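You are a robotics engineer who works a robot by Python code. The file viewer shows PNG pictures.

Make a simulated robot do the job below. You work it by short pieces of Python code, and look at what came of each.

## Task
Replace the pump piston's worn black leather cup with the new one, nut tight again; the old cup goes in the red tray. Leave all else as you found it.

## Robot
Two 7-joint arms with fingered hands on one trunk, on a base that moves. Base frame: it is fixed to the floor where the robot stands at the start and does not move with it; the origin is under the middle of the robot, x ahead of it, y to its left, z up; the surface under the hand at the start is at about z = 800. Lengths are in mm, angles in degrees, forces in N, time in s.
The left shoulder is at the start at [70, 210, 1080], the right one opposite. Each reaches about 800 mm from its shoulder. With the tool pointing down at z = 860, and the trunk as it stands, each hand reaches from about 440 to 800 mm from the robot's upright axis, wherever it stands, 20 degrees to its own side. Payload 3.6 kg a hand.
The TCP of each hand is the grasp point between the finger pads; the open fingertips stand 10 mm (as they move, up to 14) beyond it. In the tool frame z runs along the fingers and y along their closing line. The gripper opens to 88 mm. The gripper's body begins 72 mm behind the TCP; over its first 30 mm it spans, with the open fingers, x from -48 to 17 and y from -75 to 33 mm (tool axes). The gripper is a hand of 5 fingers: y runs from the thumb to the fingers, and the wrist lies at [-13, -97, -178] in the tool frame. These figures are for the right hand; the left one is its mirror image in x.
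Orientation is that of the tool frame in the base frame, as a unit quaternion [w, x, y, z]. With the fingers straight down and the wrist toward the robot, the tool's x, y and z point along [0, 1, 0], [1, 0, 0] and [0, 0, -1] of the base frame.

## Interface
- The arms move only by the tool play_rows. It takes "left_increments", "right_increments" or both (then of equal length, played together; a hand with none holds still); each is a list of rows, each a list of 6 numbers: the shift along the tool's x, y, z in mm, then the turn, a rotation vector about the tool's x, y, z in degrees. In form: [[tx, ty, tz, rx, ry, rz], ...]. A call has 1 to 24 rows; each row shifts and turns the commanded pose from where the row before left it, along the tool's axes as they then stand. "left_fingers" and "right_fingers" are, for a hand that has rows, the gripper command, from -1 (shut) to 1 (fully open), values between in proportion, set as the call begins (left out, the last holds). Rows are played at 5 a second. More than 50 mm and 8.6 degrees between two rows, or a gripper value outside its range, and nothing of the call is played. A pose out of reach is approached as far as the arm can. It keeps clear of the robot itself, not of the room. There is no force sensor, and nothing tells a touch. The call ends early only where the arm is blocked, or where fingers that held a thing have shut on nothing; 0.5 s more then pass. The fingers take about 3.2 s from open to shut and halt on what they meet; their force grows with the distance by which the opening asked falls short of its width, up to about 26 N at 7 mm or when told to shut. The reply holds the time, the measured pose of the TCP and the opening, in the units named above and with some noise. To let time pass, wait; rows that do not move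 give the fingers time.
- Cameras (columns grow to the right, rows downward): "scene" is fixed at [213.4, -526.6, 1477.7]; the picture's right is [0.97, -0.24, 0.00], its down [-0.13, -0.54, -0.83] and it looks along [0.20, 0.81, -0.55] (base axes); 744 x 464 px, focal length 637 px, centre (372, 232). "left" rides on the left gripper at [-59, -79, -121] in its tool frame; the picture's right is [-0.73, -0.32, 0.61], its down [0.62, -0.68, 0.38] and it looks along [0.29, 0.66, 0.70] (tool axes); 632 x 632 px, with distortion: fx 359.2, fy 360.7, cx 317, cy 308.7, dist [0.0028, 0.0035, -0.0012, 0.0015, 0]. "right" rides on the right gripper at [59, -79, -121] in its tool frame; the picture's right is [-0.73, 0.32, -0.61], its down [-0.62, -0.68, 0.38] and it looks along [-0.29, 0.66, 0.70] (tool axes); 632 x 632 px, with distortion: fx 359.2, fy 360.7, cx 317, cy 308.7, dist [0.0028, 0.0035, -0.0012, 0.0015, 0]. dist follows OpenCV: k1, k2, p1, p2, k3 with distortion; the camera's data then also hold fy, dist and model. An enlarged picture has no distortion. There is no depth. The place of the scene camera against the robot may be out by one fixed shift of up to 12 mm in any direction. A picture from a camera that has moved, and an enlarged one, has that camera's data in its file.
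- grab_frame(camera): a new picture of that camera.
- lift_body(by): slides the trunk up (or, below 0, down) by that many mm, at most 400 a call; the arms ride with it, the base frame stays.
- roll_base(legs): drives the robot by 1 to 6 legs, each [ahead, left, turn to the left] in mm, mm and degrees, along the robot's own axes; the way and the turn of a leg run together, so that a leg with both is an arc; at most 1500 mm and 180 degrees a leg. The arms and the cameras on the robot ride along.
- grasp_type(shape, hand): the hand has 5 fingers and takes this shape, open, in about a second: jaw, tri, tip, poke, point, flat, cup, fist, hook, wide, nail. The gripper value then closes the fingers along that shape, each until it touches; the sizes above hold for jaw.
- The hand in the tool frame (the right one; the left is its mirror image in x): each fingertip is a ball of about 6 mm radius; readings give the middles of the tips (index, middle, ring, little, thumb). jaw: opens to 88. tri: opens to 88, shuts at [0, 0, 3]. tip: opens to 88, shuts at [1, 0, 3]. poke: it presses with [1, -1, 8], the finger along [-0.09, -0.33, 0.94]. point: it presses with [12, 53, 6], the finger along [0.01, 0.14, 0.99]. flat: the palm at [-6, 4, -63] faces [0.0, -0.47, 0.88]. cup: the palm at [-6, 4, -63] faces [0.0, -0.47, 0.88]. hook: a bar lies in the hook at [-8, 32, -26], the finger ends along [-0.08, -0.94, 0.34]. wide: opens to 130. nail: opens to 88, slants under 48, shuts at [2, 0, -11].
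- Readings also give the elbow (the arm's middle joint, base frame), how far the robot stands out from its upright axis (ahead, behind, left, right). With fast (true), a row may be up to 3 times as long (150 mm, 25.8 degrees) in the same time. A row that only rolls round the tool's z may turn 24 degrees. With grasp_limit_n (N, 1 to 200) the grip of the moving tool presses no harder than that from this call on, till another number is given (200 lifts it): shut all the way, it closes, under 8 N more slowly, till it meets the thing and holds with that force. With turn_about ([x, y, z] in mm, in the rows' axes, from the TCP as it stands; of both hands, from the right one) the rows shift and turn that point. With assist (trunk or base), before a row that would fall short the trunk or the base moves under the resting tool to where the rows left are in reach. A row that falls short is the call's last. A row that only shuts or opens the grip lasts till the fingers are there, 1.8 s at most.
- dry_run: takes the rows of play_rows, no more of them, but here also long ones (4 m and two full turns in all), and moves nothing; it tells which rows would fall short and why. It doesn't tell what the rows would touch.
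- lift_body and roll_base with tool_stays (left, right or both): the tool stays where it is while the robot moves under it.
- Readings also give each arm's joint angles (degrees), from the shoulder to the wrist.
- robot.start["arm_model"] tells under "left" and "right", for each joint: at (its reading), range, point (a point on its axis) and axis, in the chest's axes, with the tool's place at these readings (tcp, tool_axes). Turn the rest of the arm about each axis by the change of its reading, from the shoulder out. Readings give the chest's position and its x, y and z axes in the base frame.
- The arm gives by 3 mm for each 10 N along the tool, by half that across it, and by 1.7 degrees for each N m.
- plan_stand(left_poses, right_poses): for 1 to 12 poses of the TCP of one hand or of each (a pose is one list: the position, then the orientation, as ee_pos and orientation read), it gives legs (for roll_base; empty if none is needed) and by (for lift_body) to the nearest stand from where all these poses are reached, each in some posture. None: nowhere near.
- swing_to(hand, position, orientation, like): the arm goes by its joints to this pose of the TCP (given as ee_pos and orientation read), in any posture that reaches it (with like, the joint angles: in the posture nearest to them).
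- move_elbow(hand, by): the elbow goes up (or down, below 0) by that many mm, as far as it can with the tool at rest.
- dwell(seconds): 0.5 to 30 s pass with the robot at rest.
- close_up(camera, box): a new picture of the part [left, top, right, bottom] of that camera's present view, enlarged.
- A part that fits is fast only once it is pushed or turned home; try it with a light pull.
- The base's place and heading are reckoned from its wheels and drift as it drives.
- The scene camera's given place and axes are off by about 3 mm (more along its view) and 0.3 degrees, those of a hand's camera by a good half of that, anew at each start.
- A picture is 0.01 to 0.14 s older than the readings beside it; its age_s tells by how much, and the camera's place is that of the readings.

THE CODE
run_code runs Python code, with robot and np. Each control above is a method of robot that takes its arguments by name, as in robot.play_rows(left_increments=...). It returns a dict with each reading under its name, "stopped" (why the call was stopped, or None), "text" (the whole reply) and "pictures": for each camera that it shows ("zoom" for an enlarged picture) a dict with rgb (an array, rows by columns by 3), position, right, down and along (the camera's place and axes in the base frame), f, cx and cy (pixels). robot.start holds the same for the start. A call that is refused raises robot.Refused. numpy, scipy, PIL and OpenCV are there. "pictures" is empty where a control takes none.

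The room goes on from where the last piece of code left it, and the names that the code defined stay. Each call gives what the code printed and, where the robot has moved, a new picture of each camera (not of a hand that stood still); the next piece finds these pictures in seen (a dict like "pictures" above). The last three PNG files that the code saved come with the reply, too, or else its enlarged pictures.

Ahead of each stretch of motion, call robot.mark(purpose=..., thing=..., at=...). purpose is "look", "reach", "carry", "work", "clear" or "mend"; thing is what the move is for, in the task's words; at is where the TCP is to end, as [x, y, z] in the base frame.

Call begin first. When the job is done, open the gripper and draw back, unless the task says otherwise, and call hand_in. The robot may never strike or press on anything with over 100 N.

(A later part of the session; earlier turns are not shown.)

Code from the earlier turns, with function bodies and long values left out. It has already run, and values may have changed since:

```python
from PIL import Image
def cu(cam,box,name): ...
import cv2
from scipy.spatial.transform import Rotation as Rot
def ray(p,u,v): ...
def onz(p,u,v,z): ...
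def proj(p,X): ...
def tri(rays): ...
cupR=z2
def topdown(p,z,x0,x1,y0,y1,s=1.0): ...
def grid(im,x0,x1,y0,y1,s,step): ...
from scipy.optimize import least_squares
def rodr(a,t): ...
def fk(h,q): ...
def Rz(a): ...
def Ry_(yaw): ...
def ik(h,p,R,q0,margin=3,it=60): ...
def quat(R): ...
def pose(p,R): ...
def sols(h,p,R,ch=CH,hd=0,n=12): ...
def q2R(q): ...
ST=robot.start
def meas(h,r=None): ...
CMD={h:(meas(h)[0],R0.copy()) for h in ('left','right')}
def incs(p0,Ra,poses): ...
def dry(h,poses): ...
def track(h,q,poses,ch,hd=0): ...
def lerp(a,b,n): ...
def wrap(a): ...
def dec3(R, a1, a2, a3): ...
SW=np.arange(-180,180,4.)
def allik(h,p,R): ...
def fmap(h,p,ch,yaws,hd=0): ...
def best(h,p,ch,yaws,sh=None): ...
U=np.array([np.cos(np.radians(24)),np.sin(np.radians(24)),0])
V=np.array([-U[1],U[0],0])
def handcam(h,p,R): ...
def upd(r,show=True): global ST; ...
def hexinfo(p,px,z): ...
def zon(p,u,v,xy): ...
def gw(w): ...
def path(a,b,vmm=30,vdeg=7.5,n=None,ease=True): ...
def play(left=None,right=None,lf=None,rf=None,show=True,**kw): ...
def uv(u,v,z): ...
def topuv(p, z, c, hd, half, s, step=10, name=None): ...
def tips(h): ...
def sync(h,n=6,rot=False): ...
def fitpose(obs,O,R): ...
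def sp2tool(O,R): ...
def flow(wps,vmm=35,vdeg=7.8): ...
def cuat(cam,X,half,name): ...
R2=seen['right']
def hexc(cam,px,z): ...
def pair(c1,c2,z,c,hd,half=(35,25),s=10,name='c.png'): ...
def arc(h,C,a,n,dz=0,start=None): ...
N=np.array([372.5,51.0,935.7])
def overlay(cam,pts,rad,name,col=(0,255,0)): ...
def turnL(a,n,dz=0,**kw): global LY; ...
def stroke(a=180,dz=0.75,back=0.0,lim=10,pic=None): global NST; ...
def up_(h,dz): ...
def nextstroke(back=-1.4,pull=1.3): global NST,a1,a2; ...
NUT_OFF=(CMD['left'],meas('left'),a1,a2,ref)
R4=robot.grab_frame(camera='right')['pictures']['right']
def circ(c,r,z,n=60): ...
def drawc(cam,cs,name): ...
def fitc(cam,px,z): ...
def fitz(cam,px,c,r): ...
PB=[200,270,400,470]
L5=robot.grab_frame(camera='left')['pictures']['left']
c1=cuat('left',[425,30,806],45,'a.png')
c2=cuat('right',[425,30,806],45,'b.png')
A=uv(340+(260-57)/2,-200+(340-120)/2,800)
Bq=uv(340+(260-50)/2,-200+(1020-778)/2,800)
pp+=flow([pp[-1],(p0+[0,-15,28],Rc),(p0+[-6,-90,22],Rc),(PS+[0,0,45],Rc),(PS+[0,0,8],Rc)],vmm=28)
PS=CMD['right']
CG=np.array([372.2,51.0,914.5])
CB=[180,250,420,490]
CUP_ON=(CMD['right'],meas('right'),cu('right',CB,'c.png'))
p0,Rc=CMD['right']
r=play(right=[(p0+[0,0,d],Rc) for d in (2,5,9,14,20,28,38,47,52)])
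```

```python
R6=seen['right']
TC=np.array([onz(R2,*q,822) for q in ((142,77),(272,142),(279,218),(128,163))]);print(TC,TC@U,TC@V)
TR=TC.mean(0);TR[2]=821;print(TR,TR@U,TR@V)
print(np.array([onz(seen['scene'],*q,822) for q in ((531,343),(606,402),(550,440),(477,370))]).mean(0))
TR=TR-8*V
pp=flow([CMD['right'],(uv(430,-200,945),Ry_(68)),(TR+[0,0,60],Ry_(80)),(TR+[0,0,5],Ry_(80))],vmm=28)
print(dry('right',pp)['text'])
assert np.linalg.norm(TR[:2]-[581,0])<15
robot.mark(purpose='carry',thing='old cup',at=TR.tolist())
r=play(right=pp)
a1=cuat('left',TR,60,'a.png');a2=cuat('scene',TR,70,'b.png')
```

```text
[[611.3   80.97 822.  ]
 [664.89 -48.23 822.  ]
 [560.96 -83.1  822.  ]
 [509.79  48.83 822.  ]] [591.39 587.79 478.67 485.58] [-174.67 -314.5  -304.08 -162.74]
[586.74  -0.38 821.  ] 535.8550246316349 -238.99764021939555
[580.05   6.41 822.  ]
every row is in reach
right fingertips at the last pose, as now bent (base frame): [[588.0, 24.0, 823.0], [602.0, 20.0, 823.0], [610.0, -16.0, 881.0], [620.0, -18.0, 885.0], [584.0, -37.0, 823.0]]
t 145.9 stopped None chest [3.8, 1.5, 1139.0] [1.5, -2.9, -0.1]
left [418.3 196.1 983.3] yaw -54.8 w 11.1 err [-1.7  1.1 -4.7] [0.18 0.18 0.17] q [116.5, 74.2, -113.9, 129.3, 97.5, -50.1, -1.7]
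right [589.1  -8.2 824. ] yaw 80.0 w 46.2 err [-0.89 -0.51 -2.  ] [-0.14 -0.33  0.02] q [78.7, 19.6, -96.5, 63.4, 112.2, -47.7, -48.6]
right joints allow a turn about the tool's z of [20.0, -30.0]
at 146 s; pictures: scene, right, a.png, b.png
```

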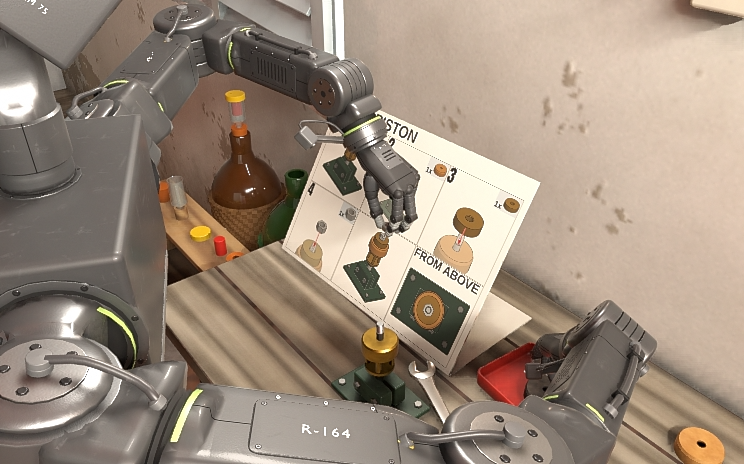

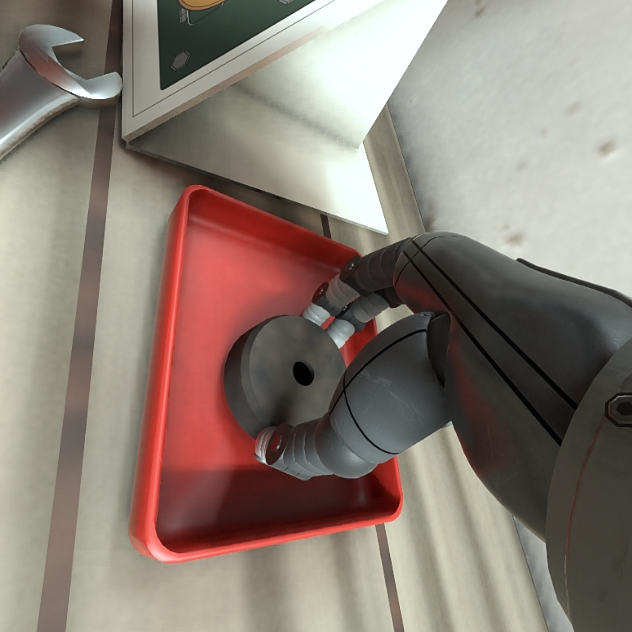

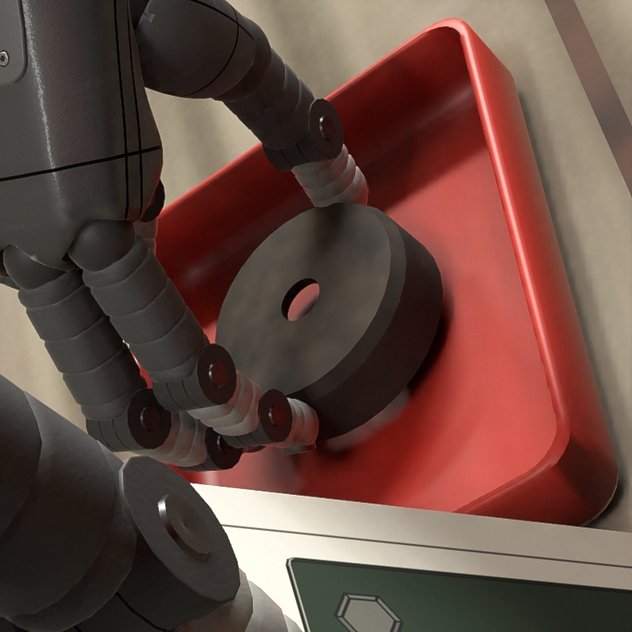

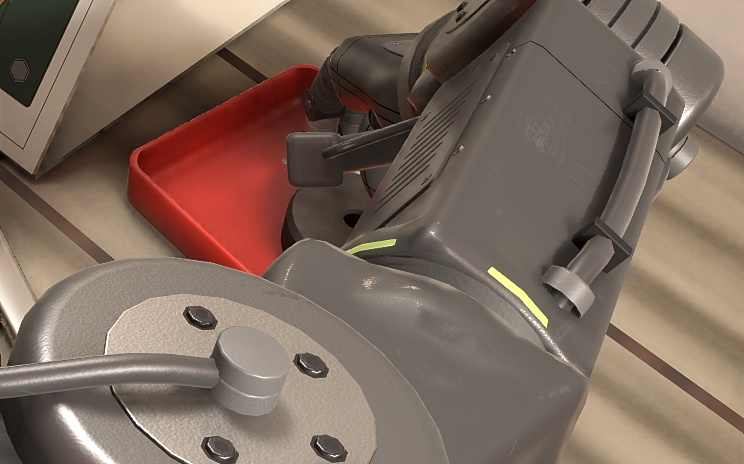

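```python
play(right=[up_('right',-3),up_('right',-5.3)])
robot.mark(purpose='clear',thing='old cup',at=(CMD['right'][0]+[0,0,45]).tolist())
play(right=[CMD['right']],rf=gw(68),show=False)
NC=onz(cupR,346,310.5,820.5);print(NC,onz(R2,331,156,820.5),onz(R4,461,465,820.5))
NC=np.array([735.,-131,820.5])
robot.mark(purpose='reach',thing='new cup',at=(NC-[0,0,4]).tolist())
pp=flow([CMD['right'],(CMD['right'][0]+[0,0,42],Ry_(76)),(NC+[-20,18,52],Ry_(24)),(NC+[0,0,28],Ry_(15))],vmm=28)
print(dry('right',pp+[(NC-[0,0,4],Ry_(15))])['text'])
r=play(right=pp,rf=gw(73))
a2=cu('right',[150,270,390,510],'b.png');a1=cuat('left',NC+[0,0,12],40,'a.png')
```

```text
t 146.8 stopped None chest [3.9, 1.5, 1139.0] [1.5, -2.9, -0.1]
left [418.3 196.1 983.3] yaw -54.8 w 11.1 err [-1.7  1.1 -4.7] [0.18 0.18 0.17] q [116.5, 74.2, -113.9, 129.3, 97.5, -50.1, -1.7]
right [590.6  -8.6 820.1] yaw 80.0 w 45.5 err [ 0.61 -0.91 -0.6 ] [-0.14 -0.33  0.02] q [78.2, 19.4, -96.4, 63.1, 112.1, -47.5, -48.9]
right joints allow a turn about the tool's z of [20.0, -30.0]
[ 735.07 -131.05  820.5 ] [ 734.54 -129.97  820.5 ] [ 735.92 -129.22  820.5 ]
every row is in reach
right fingertips at the last pose, as now bent (base frame): [[772.0, -114.0, 813.0], [776.0, -127.0, 814.0], [736.0, -153.0, 865.0], [738.0, -163.0, 870.0], [696.0, -142.0, 814.0]]
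t 151.4 stopped None chest [3.8, 1.4, 1135.6] [1.5, -2.9, -0.1]
left [418.3 196.  983.4] yaw -54.8 w 11.0 err [-1.7  1.  -4.6] [0.18 0.18 0.17] q [116.9, 74.2, -113.6, 129.3, 97.9, -50.5, -1.7]
right [ 736.4 -132.5  849.6] yaw 15.3 w 75.1 err [ 1.4 -1.5  1.1] [ 0.04 -0.32  0.27] q [86.9, 13.5, -113.5, 38.7, 99.3, -35.7, 13.0]
right joints allow a turn about the tool's z of [50.0, 0.0]
at 151 s; pictures: scene, right, b.png, a.png
```

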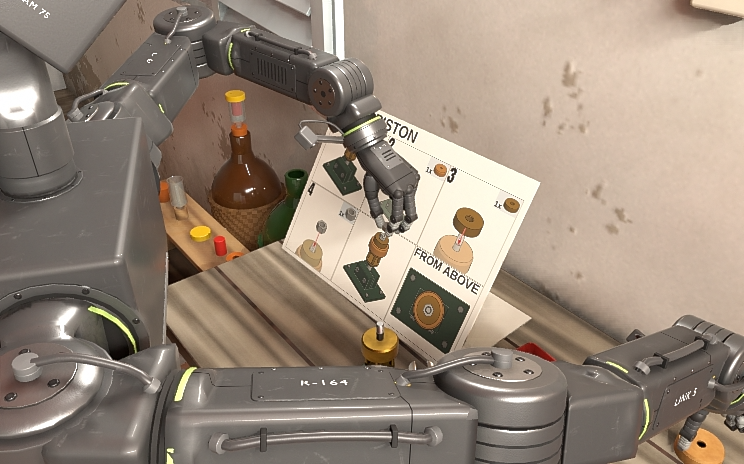

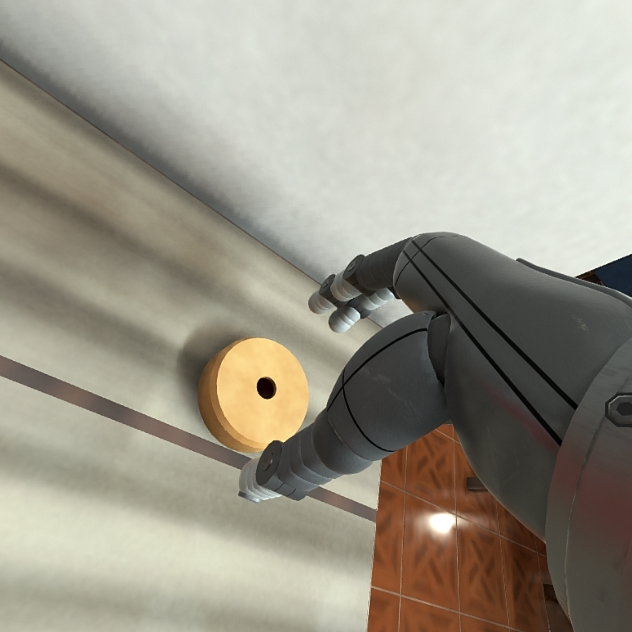

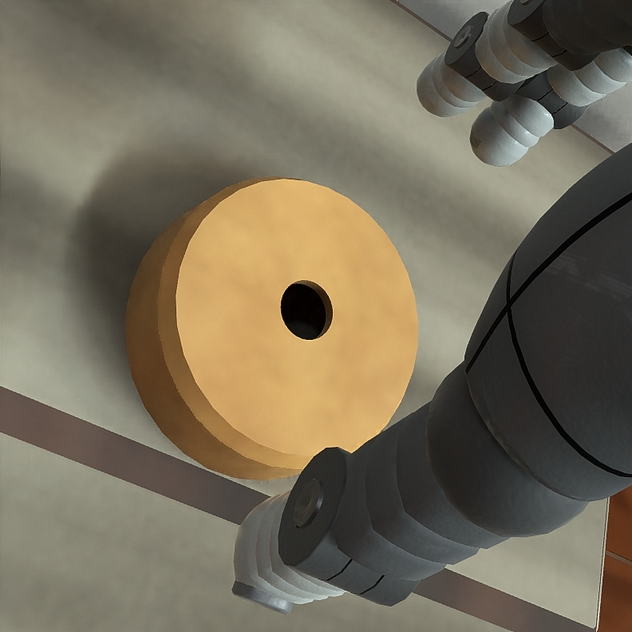

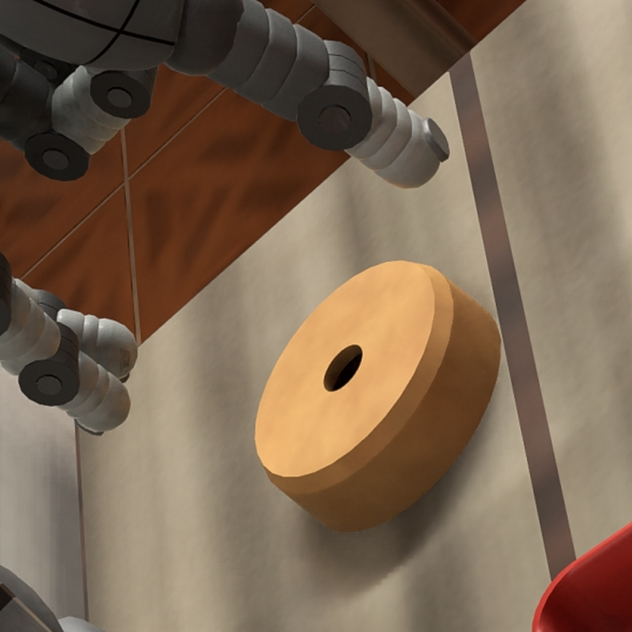

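```python
co=CUP_ON[2];po,Ro=CUP_ON[1]
oc=fitc(co,[(183,310),(205,222),(290,171),(195,385),(240,448),(350,187)],917.5);print(oc,'tool',Ro.T@(np.r_[oc[:2],917.5]-po))
nc=fitc(a2,[(176,305),(280,178),(418,330),(300,456),(210,206),(205,403),(385,231)],820.5);print(nc,tri([ray(a2,306.5,310),ray(a1,343,368)]))
p,R=meas('right');want=np.r_[nc[:2],820.5]-R@(Ro.T@(np.r_[oc[:2],917.5]-po));d=want-p;print(d)
r=play(right=path(CMD['right'],(CMD['right'][0]+d*[0.8,0.8,1]+[0,0,0.5],CMD['right'][1]),vmm=12),rf=gw(68),show=False)
r=play(right=[CMD['right']],rf=-1,grasp_limit_n=16);print(r['right_fingertips'])
a2=cu('right',CB,'b.png')
```

```text
[371.49  50.46  25.89] tool [ 1.16 -0.02 -4.1 ]
[ 738.45 -129.06   25.56] (array([ 739.27, -128.89,  820.2 ]), [0.7589884827612888, 0.7589884827611952])
[  2.4    2.34 -33.2 ]
t 155.8 stopped None chest [3.8, 1.4, 1135.6] [1.5, -2.9, -0.1]
left [418.3 196.1 983.3] yaw -54.8 w 11.4 err [-1.7  1.1 -4.7] [0.18 0.18 0.17] q [116.9, 74.2, -113.6, 129.2, 97.9, -50.5, -1.7]
right [ 738.2 -129.1  816. ] yaw 15.3 w 47.4 err [1.28 0.03 0.2 ] [ 0.02 -0.16  0.27] q [81.7, 10.1, -110.8, 31.1, 100.0, -34.5, 8.1]
right joints allow a turn about the tool's z of [40.0, 0.0]
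[[8.2, 27.4, 3.2], [-7.2, 29.3, 3.1], [-21.0, -6.1, -52.2], [-29.3, -6.8, -57.3], [-0.1, -33.5, 3.7]]
at 156 s; pictures: scene, right, b.png
```

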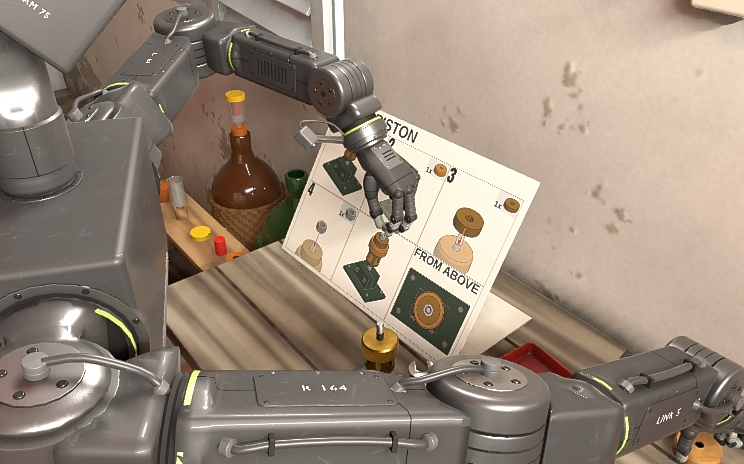

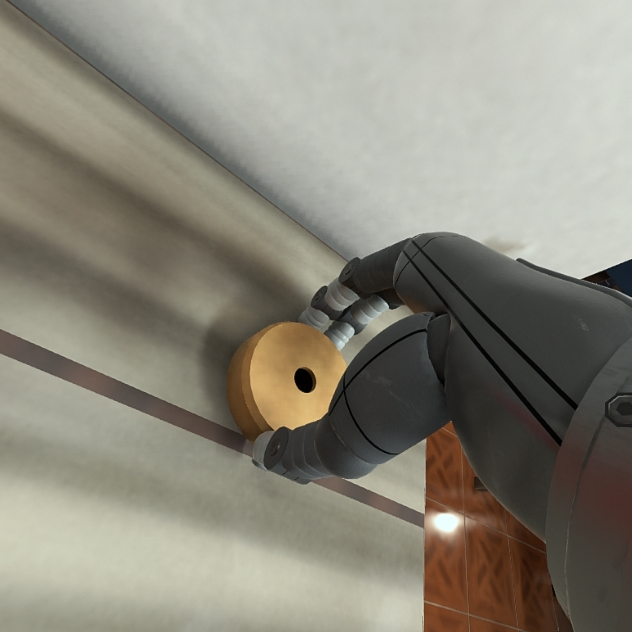

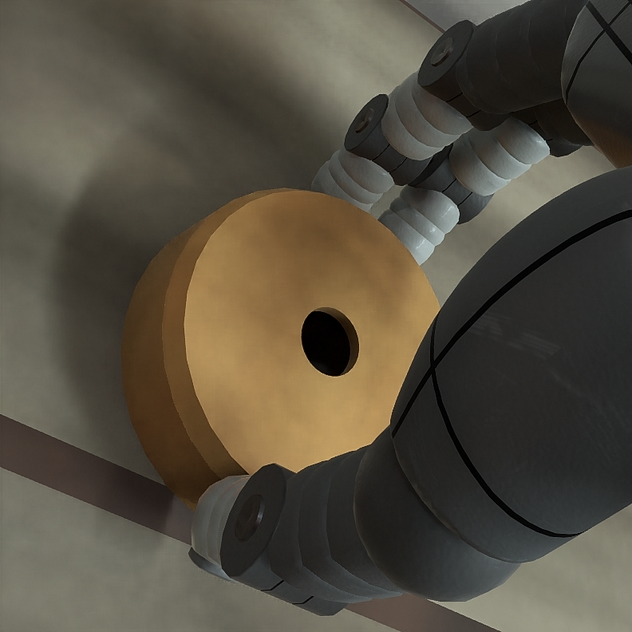

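```python
tg=np.array([372.2,51.0,962])+3.0*Ry_(60)[:,1]
robot.mark(purpose='carry',thing='new cup',at=(tg-[0,0,48]).tolist())
pp=flow([CMD['right'],(CMD['right'][0]+[-3,0,35],Ry_(15)),(uv(470,-270,945),Ry_(42)),(tg+[6,-25,5],Ry_(58)),(tg,Ry_(60))],vmm=30)
r=play(right=pp);print(r['right_fingertips'])
a1=cuat('left',N+[0,0,8],90,'a.png');a2=cu('right',CB,'b.png');a3=cuat('scene',N+[0,0,5],40,'c.png')
```

```text
!! t: 158.2
left_ee_pos: [418.4, 195.9, 983.3]
left_orientation: [-0.002, 0.953, 0.302, -0.001]
left_width: 11.0
left_shape: tri
left_fingertips: [[-7.0, 8.5, 2.8], [7.8, 11.4, 3.3], [21.1, -2.3, -55.6], [31.4, -5.1, -59.2], [-0.2, -13.3, 1.9]]
left_joint angles: [116.8, 74.1, -113.7, 129.1, 98.0, -50.4, -1.8]
left_elbow: [173.0, 498.3, 1174.3]
right_ee_pos: [550.4, -60.7, 942.8]
right_orientation: [0.001, 0.419, 0.908, 0.0]
right_width: 11.8
right_shape: tri
right_fingertips: [[7.5, 12.8, 4.3], [-7.4, 13.2, 3.1], [-20.9, -6.1, -46.6], [-31.0, -6.9, -51.5], [0.6, -11.6, 1.8]]
right_joint angles: [112.0, 33.9, -121.3, 103.0, 82.5, -35.3, 35.0]
right_elbow: [322.4, -361.3, 1223.4]
right joints allow a turn about the tool's z of: [120.0, -80.0]
trunk travel left (down, up): [-671.0, 269.0]
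robot x, y, heading: [1.5, -2.9, -0.1]
stands out: [598.0, 267.0, 568.0, 434.0]
chest position: [2.9, 0.9, 1135.1]
chest axes: [[1.0, 0.0, -0.0026], [0.0, 1.0, -0.0007], [0.0026, 0.0007, 1.0]]
stopped in row 10 (right hand): the held thing left the tool; the commanded pose is now the measured one
t 158.2 stopped stopped in row 10 (right hand): the held thing left the tool; the commanded pose is now the measured one chest [2.9, 0.9, 1135.1] [1.5, -2.9, -0.1]
left [418.4 195.9 983.3] yaw -54.8 w 11.0 err [-1.6  0.9 -4.7] [0.18 0.18 0.17] q [116.8, 74.1, -113.7, 129.1, 98.0, -50.4, -1.8]
right [550.4 -60.7 942.8] yaw 40.5 w 11.8 err [ 176.7 -114.3  -19.2] [ -0.03  -0.11 -19.54] q [112.0, 33.9, -121.3, 103.0, 82.5, -35.3, 35.0]
right joints allow a turn about the tool's z of [120.0, -80.0]
stopped in row 10 (right hand) the held thing left the tool; the commanded pose is now the measured one
Traceback (most recent call last):
  File "code58", line 5, in <module>
    r=play(right=pp);print(r['right_fingertips'])
  File "code18", line 25, in play
    print('!!',r['text']);upd(r,True);raise RuntimeError('stopped')
                                      ^^^^^^^^^^^^^^^^^^^^^^^^^^^^^
RuntimeError: stopped
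at 158 s; pictures: scene, right
```

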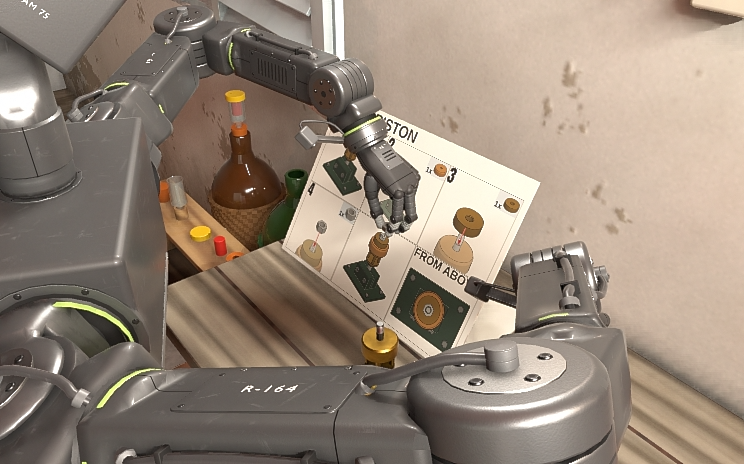

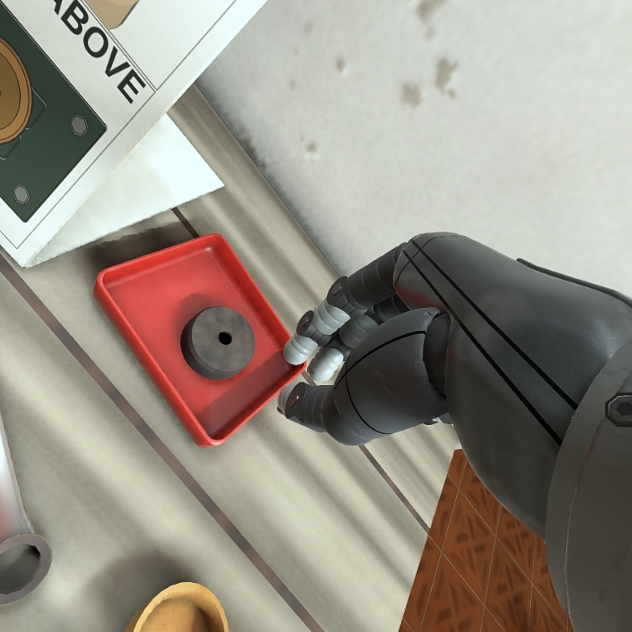

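```python
CMD['right']=meas('right')
L7=robot.grab_frame(camera='left')['pictures']['left'];Image.fromarray(L7['rgb']).save('a.png')
R7=seen['right']
a2=cu('right',[110,512,250,632],'b.png')
print(fitc(R7,[(127,631),(150,597),(187,582),(218,600),(229,630)],820))
a1=cuat('left',[490,-140,815],60,'c.png')
```

```text
[ 509.25 -168.97   29.69]
at 159 s; pictures: a.png, b.png, c.png
```

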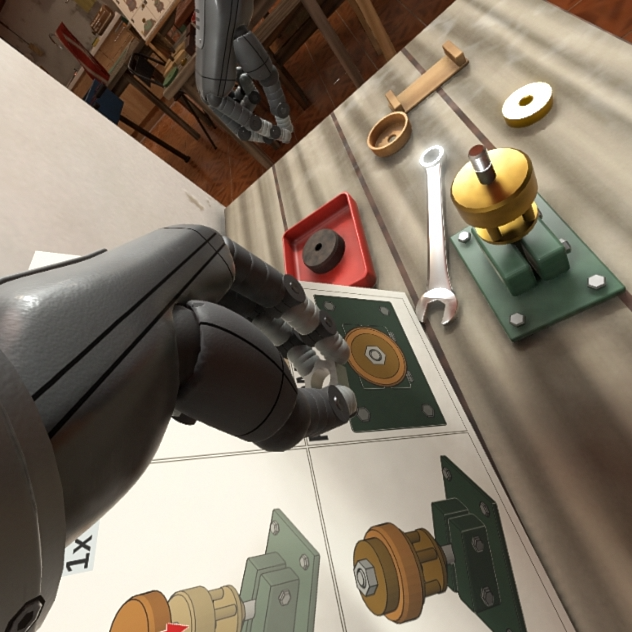

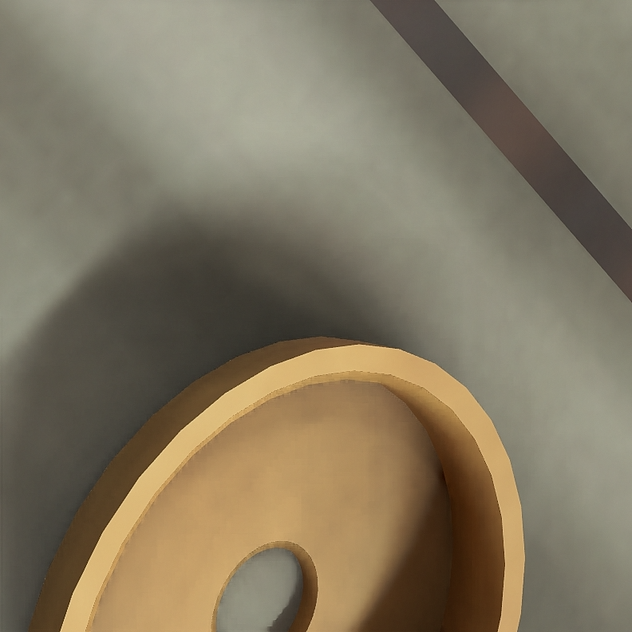

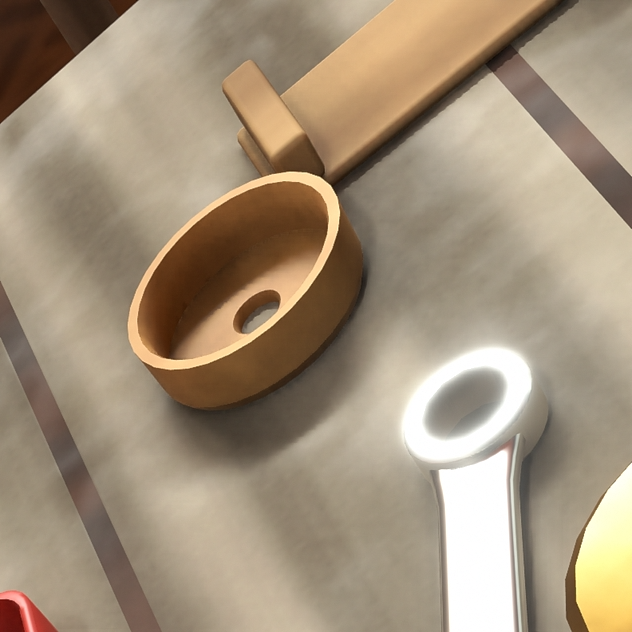

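```python
cA=fitc(a2,[(62,631),(120,494),(210,405),(300,355),(400,350),(470,400),(522,520),(520,625)],820.3)
cB=fitc(a1,[(128,325),(160,255),(230,192),(300,172),(340,205),(305,280),(240,342),(165,369)],820.3);print(cA,cB)
def Rt_(yaw,t): return Ry_(yaw)@Rot.from_euler('y',t,degrees=True).as_matrix()
print(Rt_(0,-55))
CU=np.array([511,-163,811.5]);chs=np.array(ST['chest position'])
def bestR(h,p,R,ch=None):
    o=allik(h,np.array(p)-(chs if ch is None else ch),R)
    if o is None: return 'far'
    Q,mg,E=o;s=''
    for b in range(2):
        i=np.argmax(mg[b]);ok=SW[mg[b]>0]
        if mg[b,i]>0: s+=f' | b{b} ({ok.min():.0f}..{ok.max():.0f}) m{mg[b,i]:.0f} {Q[b,i].round().astype(int)}'
    return s
for y in (10,25,40,55): print('pick',y,bestR('right',CU,Rt_(y,-55)))
for y in (-10,10,25,40): print('place',y,bestR('right',uv(480,-370,829),Rt_(y,68)))
a3=cu('left',[255,300,405,450],'a.png');Image.fromarray(NUT_OFF[2]['rgb']).save('b.png')
```

```text
[ 511.66 -161.63   27.89] [ 512.06 -162.21   27.43]
[[ 0.    1.    0.  ]
 [ 0.57  0.   -0.82]
 [-0.82  0.   -0.57]]
pick 10  | b0 (-24..0) m9 [  5 -13 -20 103 -61 -72 -14] | b1 (-24..0) m7 [  4 -16 -17 103 117  69 164]
pick 25  | b0 (-28..20) m16 [  0  -7 -19 111 -46 -64 -27] | b1 (-28..20) m16 [  0  -7 -19 111 134  64 153]
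pick 40  | b0 (-28..72) m23 [ -3   1 -18 117 -27 -58 -40] | b1 (-28..60) m11 [ -3   1 -18 117 153  58 140]
pick 55  | b0 (-28..128) m23 [ -6   1 -10 121  -3 -52 -65]
place -10  | b0 (-36..136) m57 [ 23  39 -34  87  92 -23  26] | b1 (-8..136) m57 [ 53  52 -83  87  41   7 101]
place 10  | b0 (-4..140) m35 [ 39  39 -47  67 129 -44 -10] | b1 (64..140) m38 [  69   45 -105   67   14   36  134]
place 25  | b0 (24..144) m18 [ 55  33 -66  44 146 -63 -26] | b1 (24..144) m21 [  69   34 -104   44    2   60  141]
place 40 far
at 159 s; pictures: a.png, b.png
```

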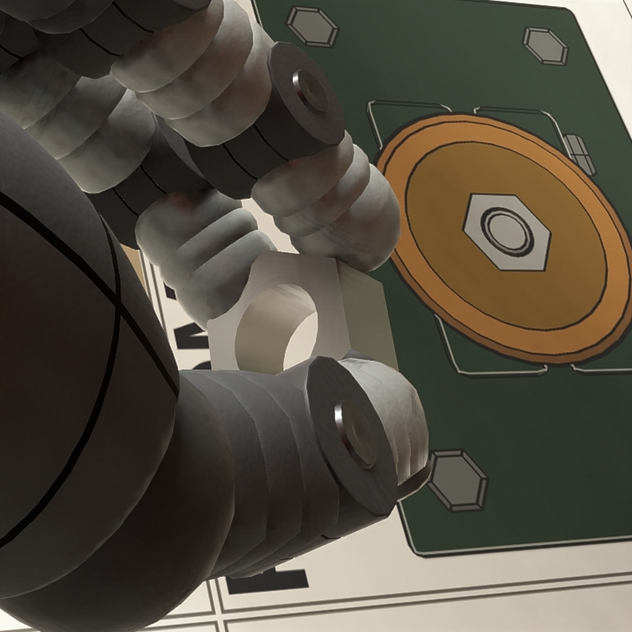

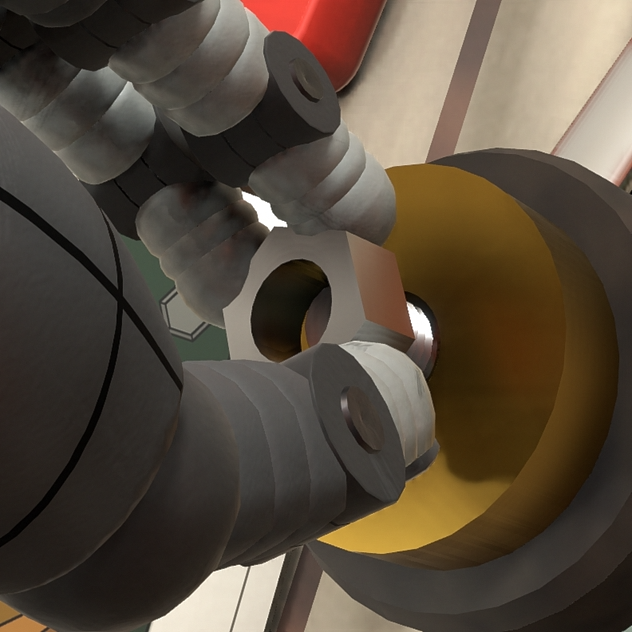

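```python
CU=np.array([511.9,-161.9,811.8]);BO=np.array([1,0,3.])
def pinch(c,R): return (np.array(c,float)-R@BO,R)
robot.mark(purpose='mend',thing='new cup',at=CU.tolist())
r=upd(robot.grasp_type(shape='tip',hand='right'),False);print(r['right_fingertips'])
Rp=Rt_(42,-55)
pp=path(CMD['right'],pinch(CU+[0,0,32],Rp),vmm=22,vdeg=7)
PLc=uv(480,-368,829)
print(dry('right',pp+[pinch(CU,Rp),pinch(CU+[0,0,30],Rp)]+[pinch(CU+[0,0,35]+(PLc-CU-[0,0,25])*s,Rt_(42-32*s,-55+123*s)) for s in (.2,.4,.6,.8,1)]+[pinch(PLc,Rt_(10,68))])['text'])
r=play(left=[CMD['left']],right=pp,rf=gw(68),grasp_limit_n=4);print(r['right_fingertips'],r['left_fingertips'])
a1=cuat('left',CU+[0,0,20],65,'a.png');a2=cu('right',[150,270,400,520],'b.png');a3=cu('left',[255,300,405,450],'c.png')
```

```text
[[0.5, 46.8, 2.6], [-8.4, -5.2, -36.2], [-20.9, -6.1, -46.6], [-31.2, -7.5, -53.7], [-0.8, -48.7, 1.9]]
every row is in reach
right fingertips at the last pose, as now bent (base frame): [[634.0, -133.0, 830.0], [592.0, -183.0, 837.0], [593.0, -196.0, 828.0], [593.0, -205.0, 821.0], [541.0, -151.0, 829.0]]
t 162.5 stopped None chest [3.1, 1.5, 1136.2] [1.5, -2.9, -0.1]
left [418.2 195.8 983.3] yaw -54.8 w 11.0 err [-1.8  0.8 -4.7] [0.18 0.18 0.17] q [116.8, 74.1, -113.7, 129.1, 97.9, -50.4, -1.8]
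right [ 509.7 -162.4  847.9] yaw 42.0 w 74.0 err [-0.94 -1.9   1.56] [ 0.21 -0.13 -0.04] q [104.1, 22.9, -145.2, 123.5, 11.6, -81.2, 72.9]
left joints allow a turn about the tool's z of [90.0, -150.0]
right joints allow a turn about the tool's z of [0.0, -140.0]
[[0.0, 36.6, 4.8], [-7.1, -2.4, -39.9], [-21.8, -5.7, -45.1], [-30.4, -7.3, -52.0], [-0.1, -40.5, 3.1]] [[-8.2, 7.5, 2.4], [7.3, 10.9, 3.3], [20.2, -4.6, -50.1], [30.3, -5.1, -57.8], [0.4, -13.2, 1.6]]
at 163 s; pictures: scene, right, a.png, b.png, c.png
```

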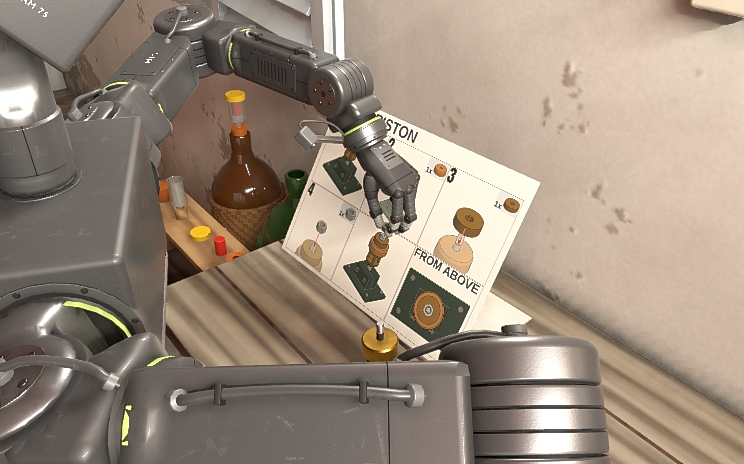

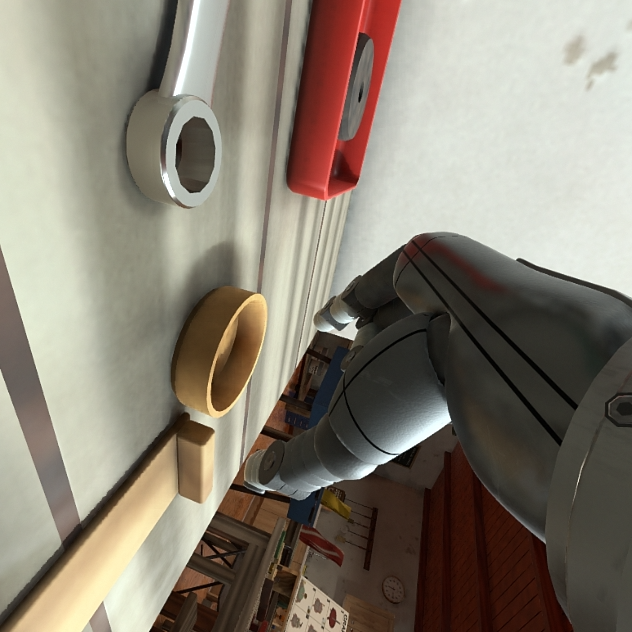

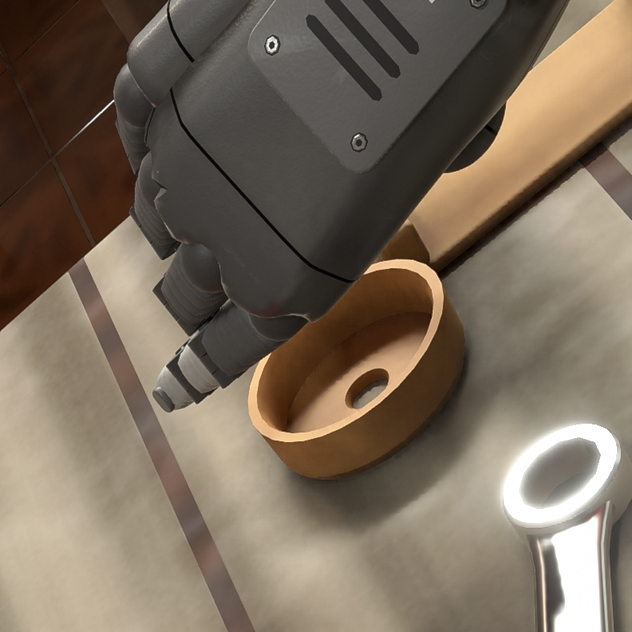

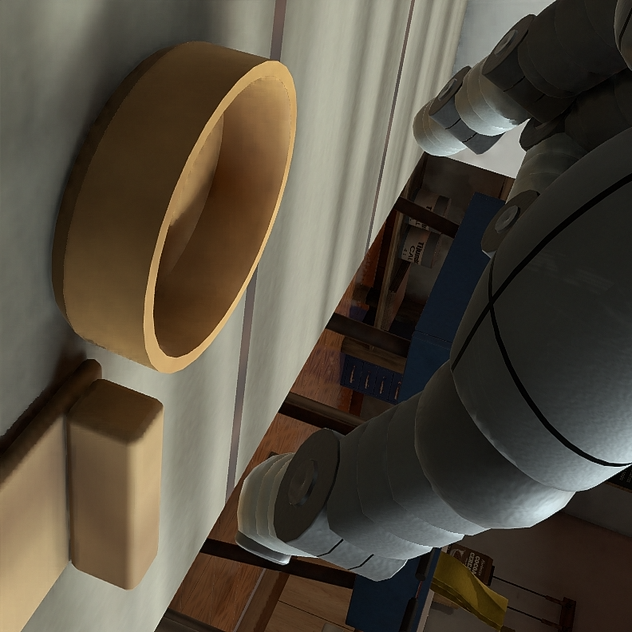

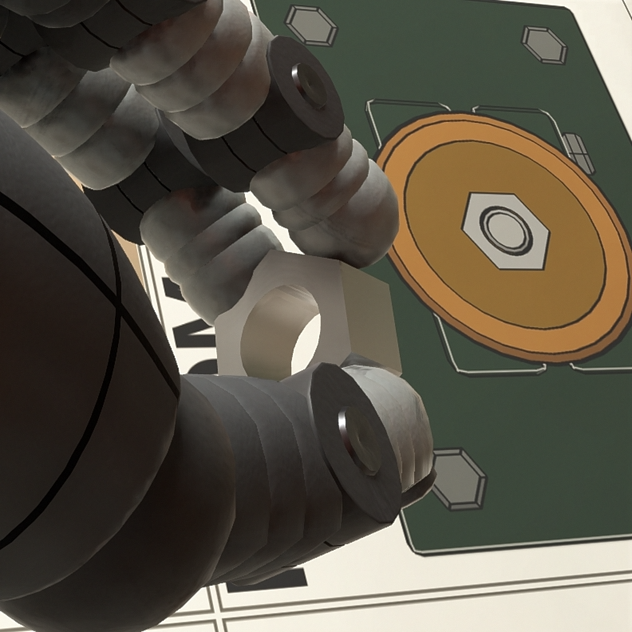

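```python
def fitcirc3(obs,x0,tilt=False,r=None):
    def f(x):
        n=np.array([x[4],x[5],1.]) if tilt else np.array([0,0,1.]);n/=np.linalg.norm(n)
        e1=np.cross(n,[0,1,0]);e1/=np.linalg.norm(e1);e2=np.cross(n,e1)
        t=np.linspace(0,2*np.pi,721);rr=r or x[3];Cc=x[:3]+rr*(np.outer(np.cos(t),e1)+np.outer(np.sin(t),e2));res=[]
        for cam,px in obs:
            Pp=proj(cam,Cc).astype('f4');sc=np.linalg.norm(x[:3]-cam['position'])/cam['f']
            res+=[cv2.pointPolygonTest(Pp.reshape(-1,1,2),(float(u),float(v)),True)*sc for u,v in px]
        return res
    x0=np.r_[x0,0,0].astype(float)
    from scipy.optimize import approx_fprime
    st=np.array([.02,.02,.02,.02,.002,.002])
    s=least_squares(f,x0,jac=lambda x:np.array([(np.array(f(x+st*e))-np.array(f(x-st*e)))/(2*st@e) for e in np.eye(6)]).T+1e-9);return s.x,np.abs(s.fun).max()
x,e=fitcirc3([(a2,[(275,60),(296,110),(168,372),(143,315),(170,195),(250,277),(225,95)]),(a1,[(248,400),(400,259),(444,300),(290,441),(380,399)])],[512,-162,820,27.4]);print(x,e)
T=tips('right')[[0,4]];print(T,proj(a2,T))
d=np.r_[x[:2],x[2]-8.7]-T.mean(0);print(d)
r=play(right=path(CMD['right'],(CMD['right'][0]+d+[0,0,0.8],Rp),vmm=10));print(r['right_fingertips'])
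a1=cuat('left',CU+[0,0,10],65,'a.png');a2=cu('right',[150,270,400,520],'b.png')
```

```text
[  512.17  -163.12   819.44    28.15 -4853.63 -4853.63] 0.6058996807755348
[[ 539.55 -140.84  845.3 ]
 [ 481.33 -191.41  846.03]] [[431.19 123.42]
 [265.67 502.28]]
[  1.74   3.   -34.92]
t 165.0 stopped None chest [3.2, 1.7, 1136.0] [1.5, -2.9, -0.1]
left [418.3 196.  983.3] yaw -54.8 w 11.0 err [-1.7  1.  -4.7] [0.18 0.18 0.17] q [116.8, 74.1, -113.7, 129.1, 97.9, -50.4, -1.8]
right [ 513.7 -158.2  811.6] yaw 42.0 w 68.4 err [ 1.33 -0.7  -0.62] [-0.16  0.03  0.01] q [99.0, 19.5, -146.7, 117.9, 9.6, -80.8, 75.6]
right joints allow a turn about the tool's z of [0.0, -140.0]
[[0.1, 39.0, 3.0], [-6.7, -3.3, -38.3], [-21.8, -5.7, -45.1], [-30.4, -7.3, -52.0], [-0.6, -41.1, 3.2]]
at 165 s; pictures: scene, right, a.png, b.png
```

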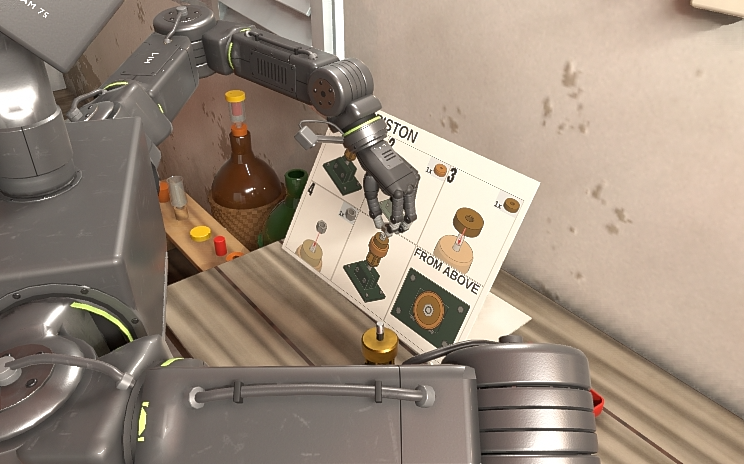

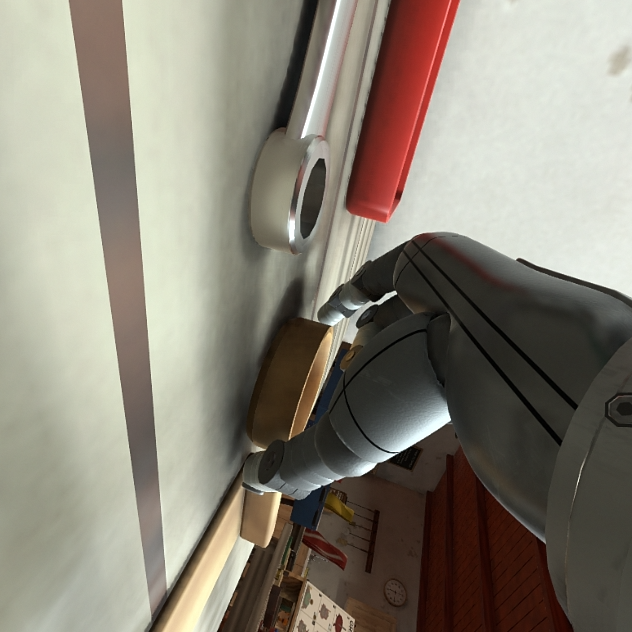

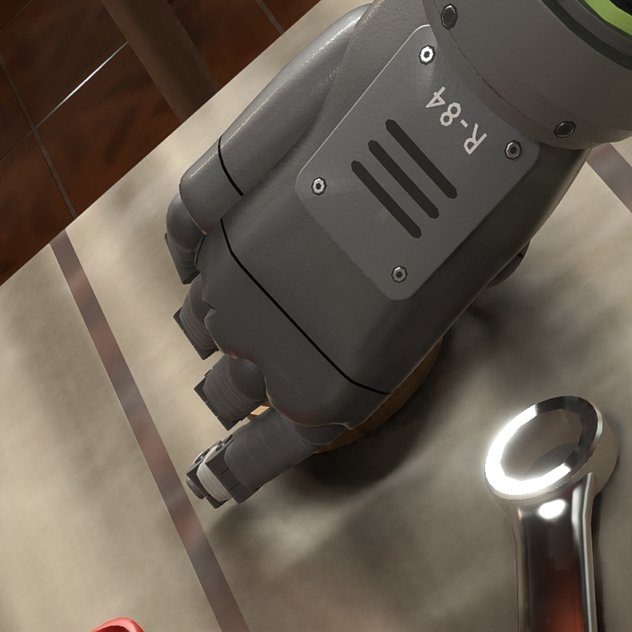

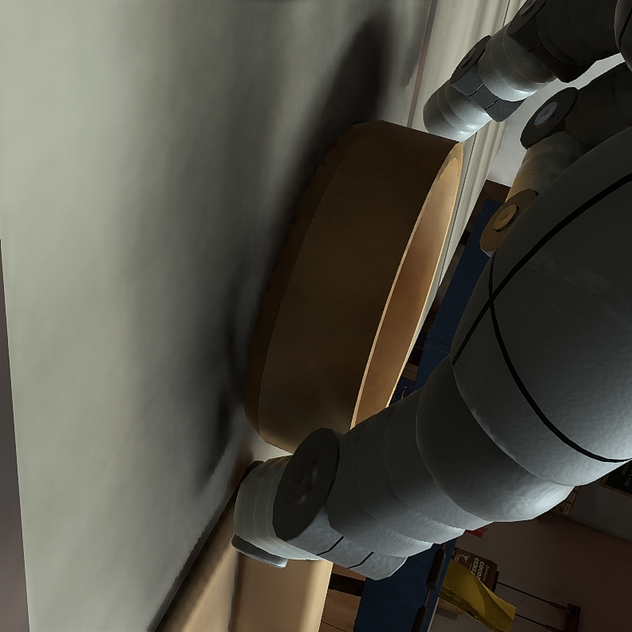

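```python
xx,e=fitcirc3([(a2,[(460,142),(465,170),(440,275),(400,265),(375,345),(355,420),(425,195),(392,395)])],[512,-162,820,27.8],r=27.8);print(xx[:3],e)
T=tips('right')[[0,4]];print(T,T.mean(0),Ry_(42).T@(T.mean(0)-[512,-162.3,811.3]))
drawc(a2,[circ([512,-162.3],27.8,819.8),circ([512,-162.3],27.8,802.8)],'a.png')
```

```text
[ 505.84 -159.93  819.21] 0.6220009238637465
[[ 544.29 -133.89  809.71]
 [ 485.14 -187.91  810.36]] [ 514.71 -160.9   810.03] [-0.78  2.95  1.27]
at 165 s; pictures: a.png
```

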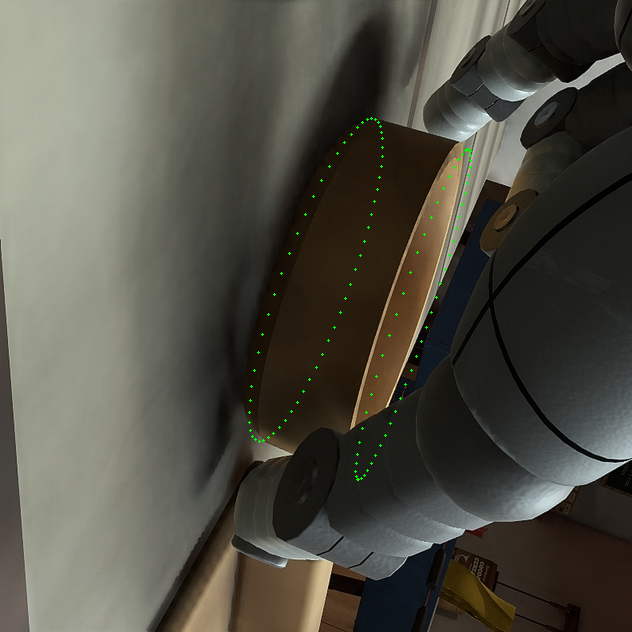

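```python
tg=(CMD['right'][0]-2.6*Ry_(42)[:,1]+0.6*Ry_(42)[:,0]+[0,0,0.9],Rp)
r=play(right=[tg]*8,rf=-1,grasp_limit_n=4);print(r['right_fingertips'])
a2=cu('right',[150,270,400,520],'a.png')
r=play(right=[up_('right',d) for d in (1.5,4,8,12)]);print(r['right_fingertips'])
a2=cu('right',[150,270,400,520],'b.png')
```

```text
t 166.7 stopped None chest [3.1, 1.7, 1136.0] [1.5, -2.9, -0.1]
left [418.3 196.  983.3] yaw -54.8 w 11.3 err [-1.7  1.  -4.7] [0.18 0.18 0.17] q [116.8, 74.1, -113.7, 129.1, 97.9, -50.4, -1.8]
right [ 512.1 -159.6  813.5] yaw 42.0 w 51.3 err [ 2.06 -0.81  0.38] [-0.16  0.03  0.01] q [99.2, 19.9, -146.9, 118.6, 9.3, -81.1, 75.6]
right joints allow a turn about the tool's z of [0.0, -140.0]
[[0.4, 28.9, 4.0], [-6.8, -2.5, -45.2], [-21.2, -6.0, -51.0], [-30.7, -6.1, -55.9], [-0.4, -34.6, 3.1]]
t 168.1 stopped None chest [3.2, 1.7, 1136.0] [1.5, -2.9, -0.1]
left [418.3 196.  983.3] yaw -54.8 w 11.3 err [-1.7  1.  -4.7] [0.18 0.18 0.17] q [116.8, 74.1, -113.7, 129.1, 97.9, -50.4, -1.8]
right [ 510.8 -160.   824. ] yaw 42.3 w 51.3 err [ 0.76 -1.21 -1.12] [-0.14  0.08  0.28] q [100.9, 20.7, -146.3, 120.2, 10.2, -81.1, 74.7]
right joints allow a turn about the tool's z of [0.0, -140.0]
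[[0.4, 28.9, 4.0], [-7.2, -2.9, -47.5], [-20.6, -4.9, -52.2], [-30.7, -6.1, -55.9], [-0.4, -34.6, 3.1]]
at 168 s; pictures: scene, right, a.png, b.png
```

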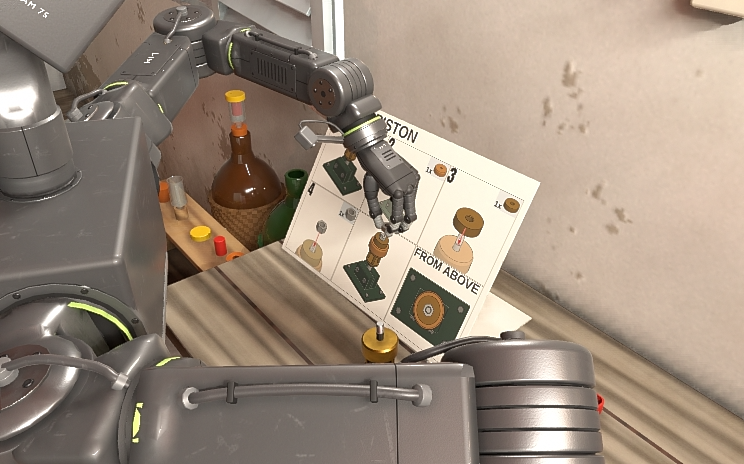

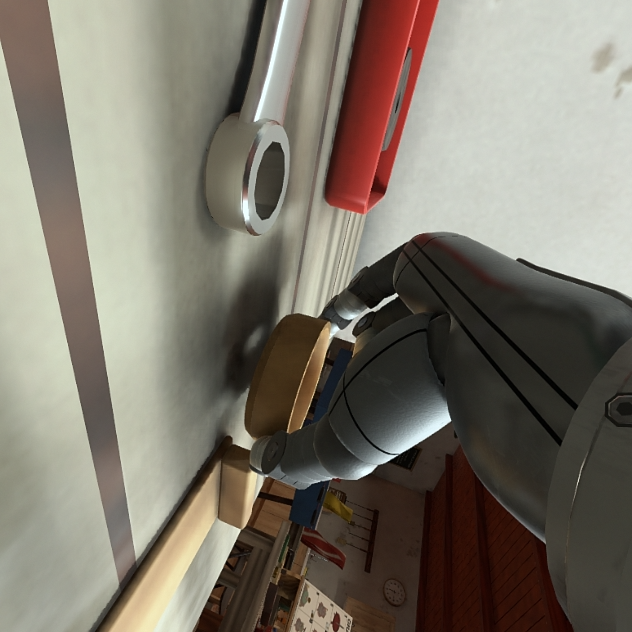

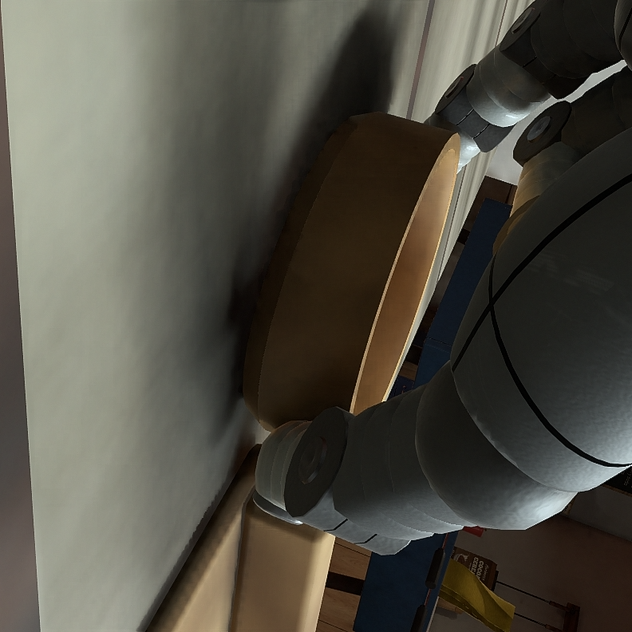

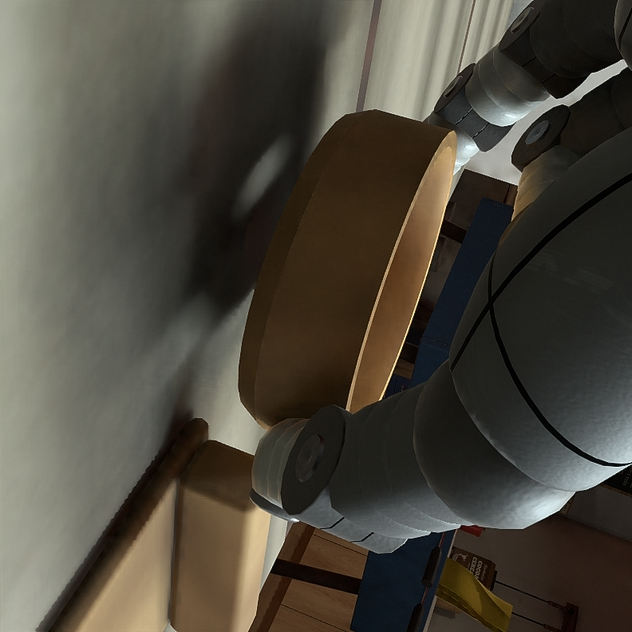

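```python
BO=np.array([0,-2.9,3.5]);c0=CMD['right'][0]+Rp@BO;PLc=uv(520,-372,839)
robot.mark(purpose='mend',thing='new cup',at=(PLc-[0,0,10]).tolist())
n=22;w=np.ones(n);w[[0,-1]]=0.35;w[[1,-2]]=0.7;ss=np.cumsum(w)/w.sum()
pp=[pinch(c0+(PLc-c0)*s+[0,0,16*np.sin(np.pi*s**0.7)],Rt_(42-32*s,-55+123*s)) for s in ss]
r=play(right=pp);print(r['right_fingertips'],tips('right'))
a1=cuat('left',PLc,55,'a.png');a2=cu('right',[190,230,490,530],'b.png')
```

```text
t 173.2 stopped None chest [3.4, 1.1, 1135.8] [1.5, -2.9, -0.1]
left [417.4 195.3 984.4] yaw -54.8 w 10.6 err [-2.6  0.3 -3.6] [0.18 0.18 0.17] q [116.8, 74.1, -113.7, 129.2, 97.9, -50.4, -1.8]
right [ 630.1 -130.4  841. ] yaw 10.1 w 50.8 err [0.33 0.63 0.69] [ 0.02 -0.14  0.08] q [52.2, 35.2, -62.9, 54.8, 143.5, -43.5, -17.2]
right joints allow a turn about the tool's z of [90.0, -30.0]
[[0.4, 28.9, 4.0], [-7.2, -2.9, -47.5], [-20.6, -4.9, -52.2], [-30.7, -6.1, -55.9], [-0.4, -34.6, 3.1]] [[ 657.88 -121.54  839.95]
 [ 635.4  -176.93  852.11]
 [ 635.09 -186.51  841.44]
 [ 635.2  -193.82  833.46]
 [ 595.56 -133.77  839.38]]
at 173 s; pictures: scene, right, a.png, b.png
```

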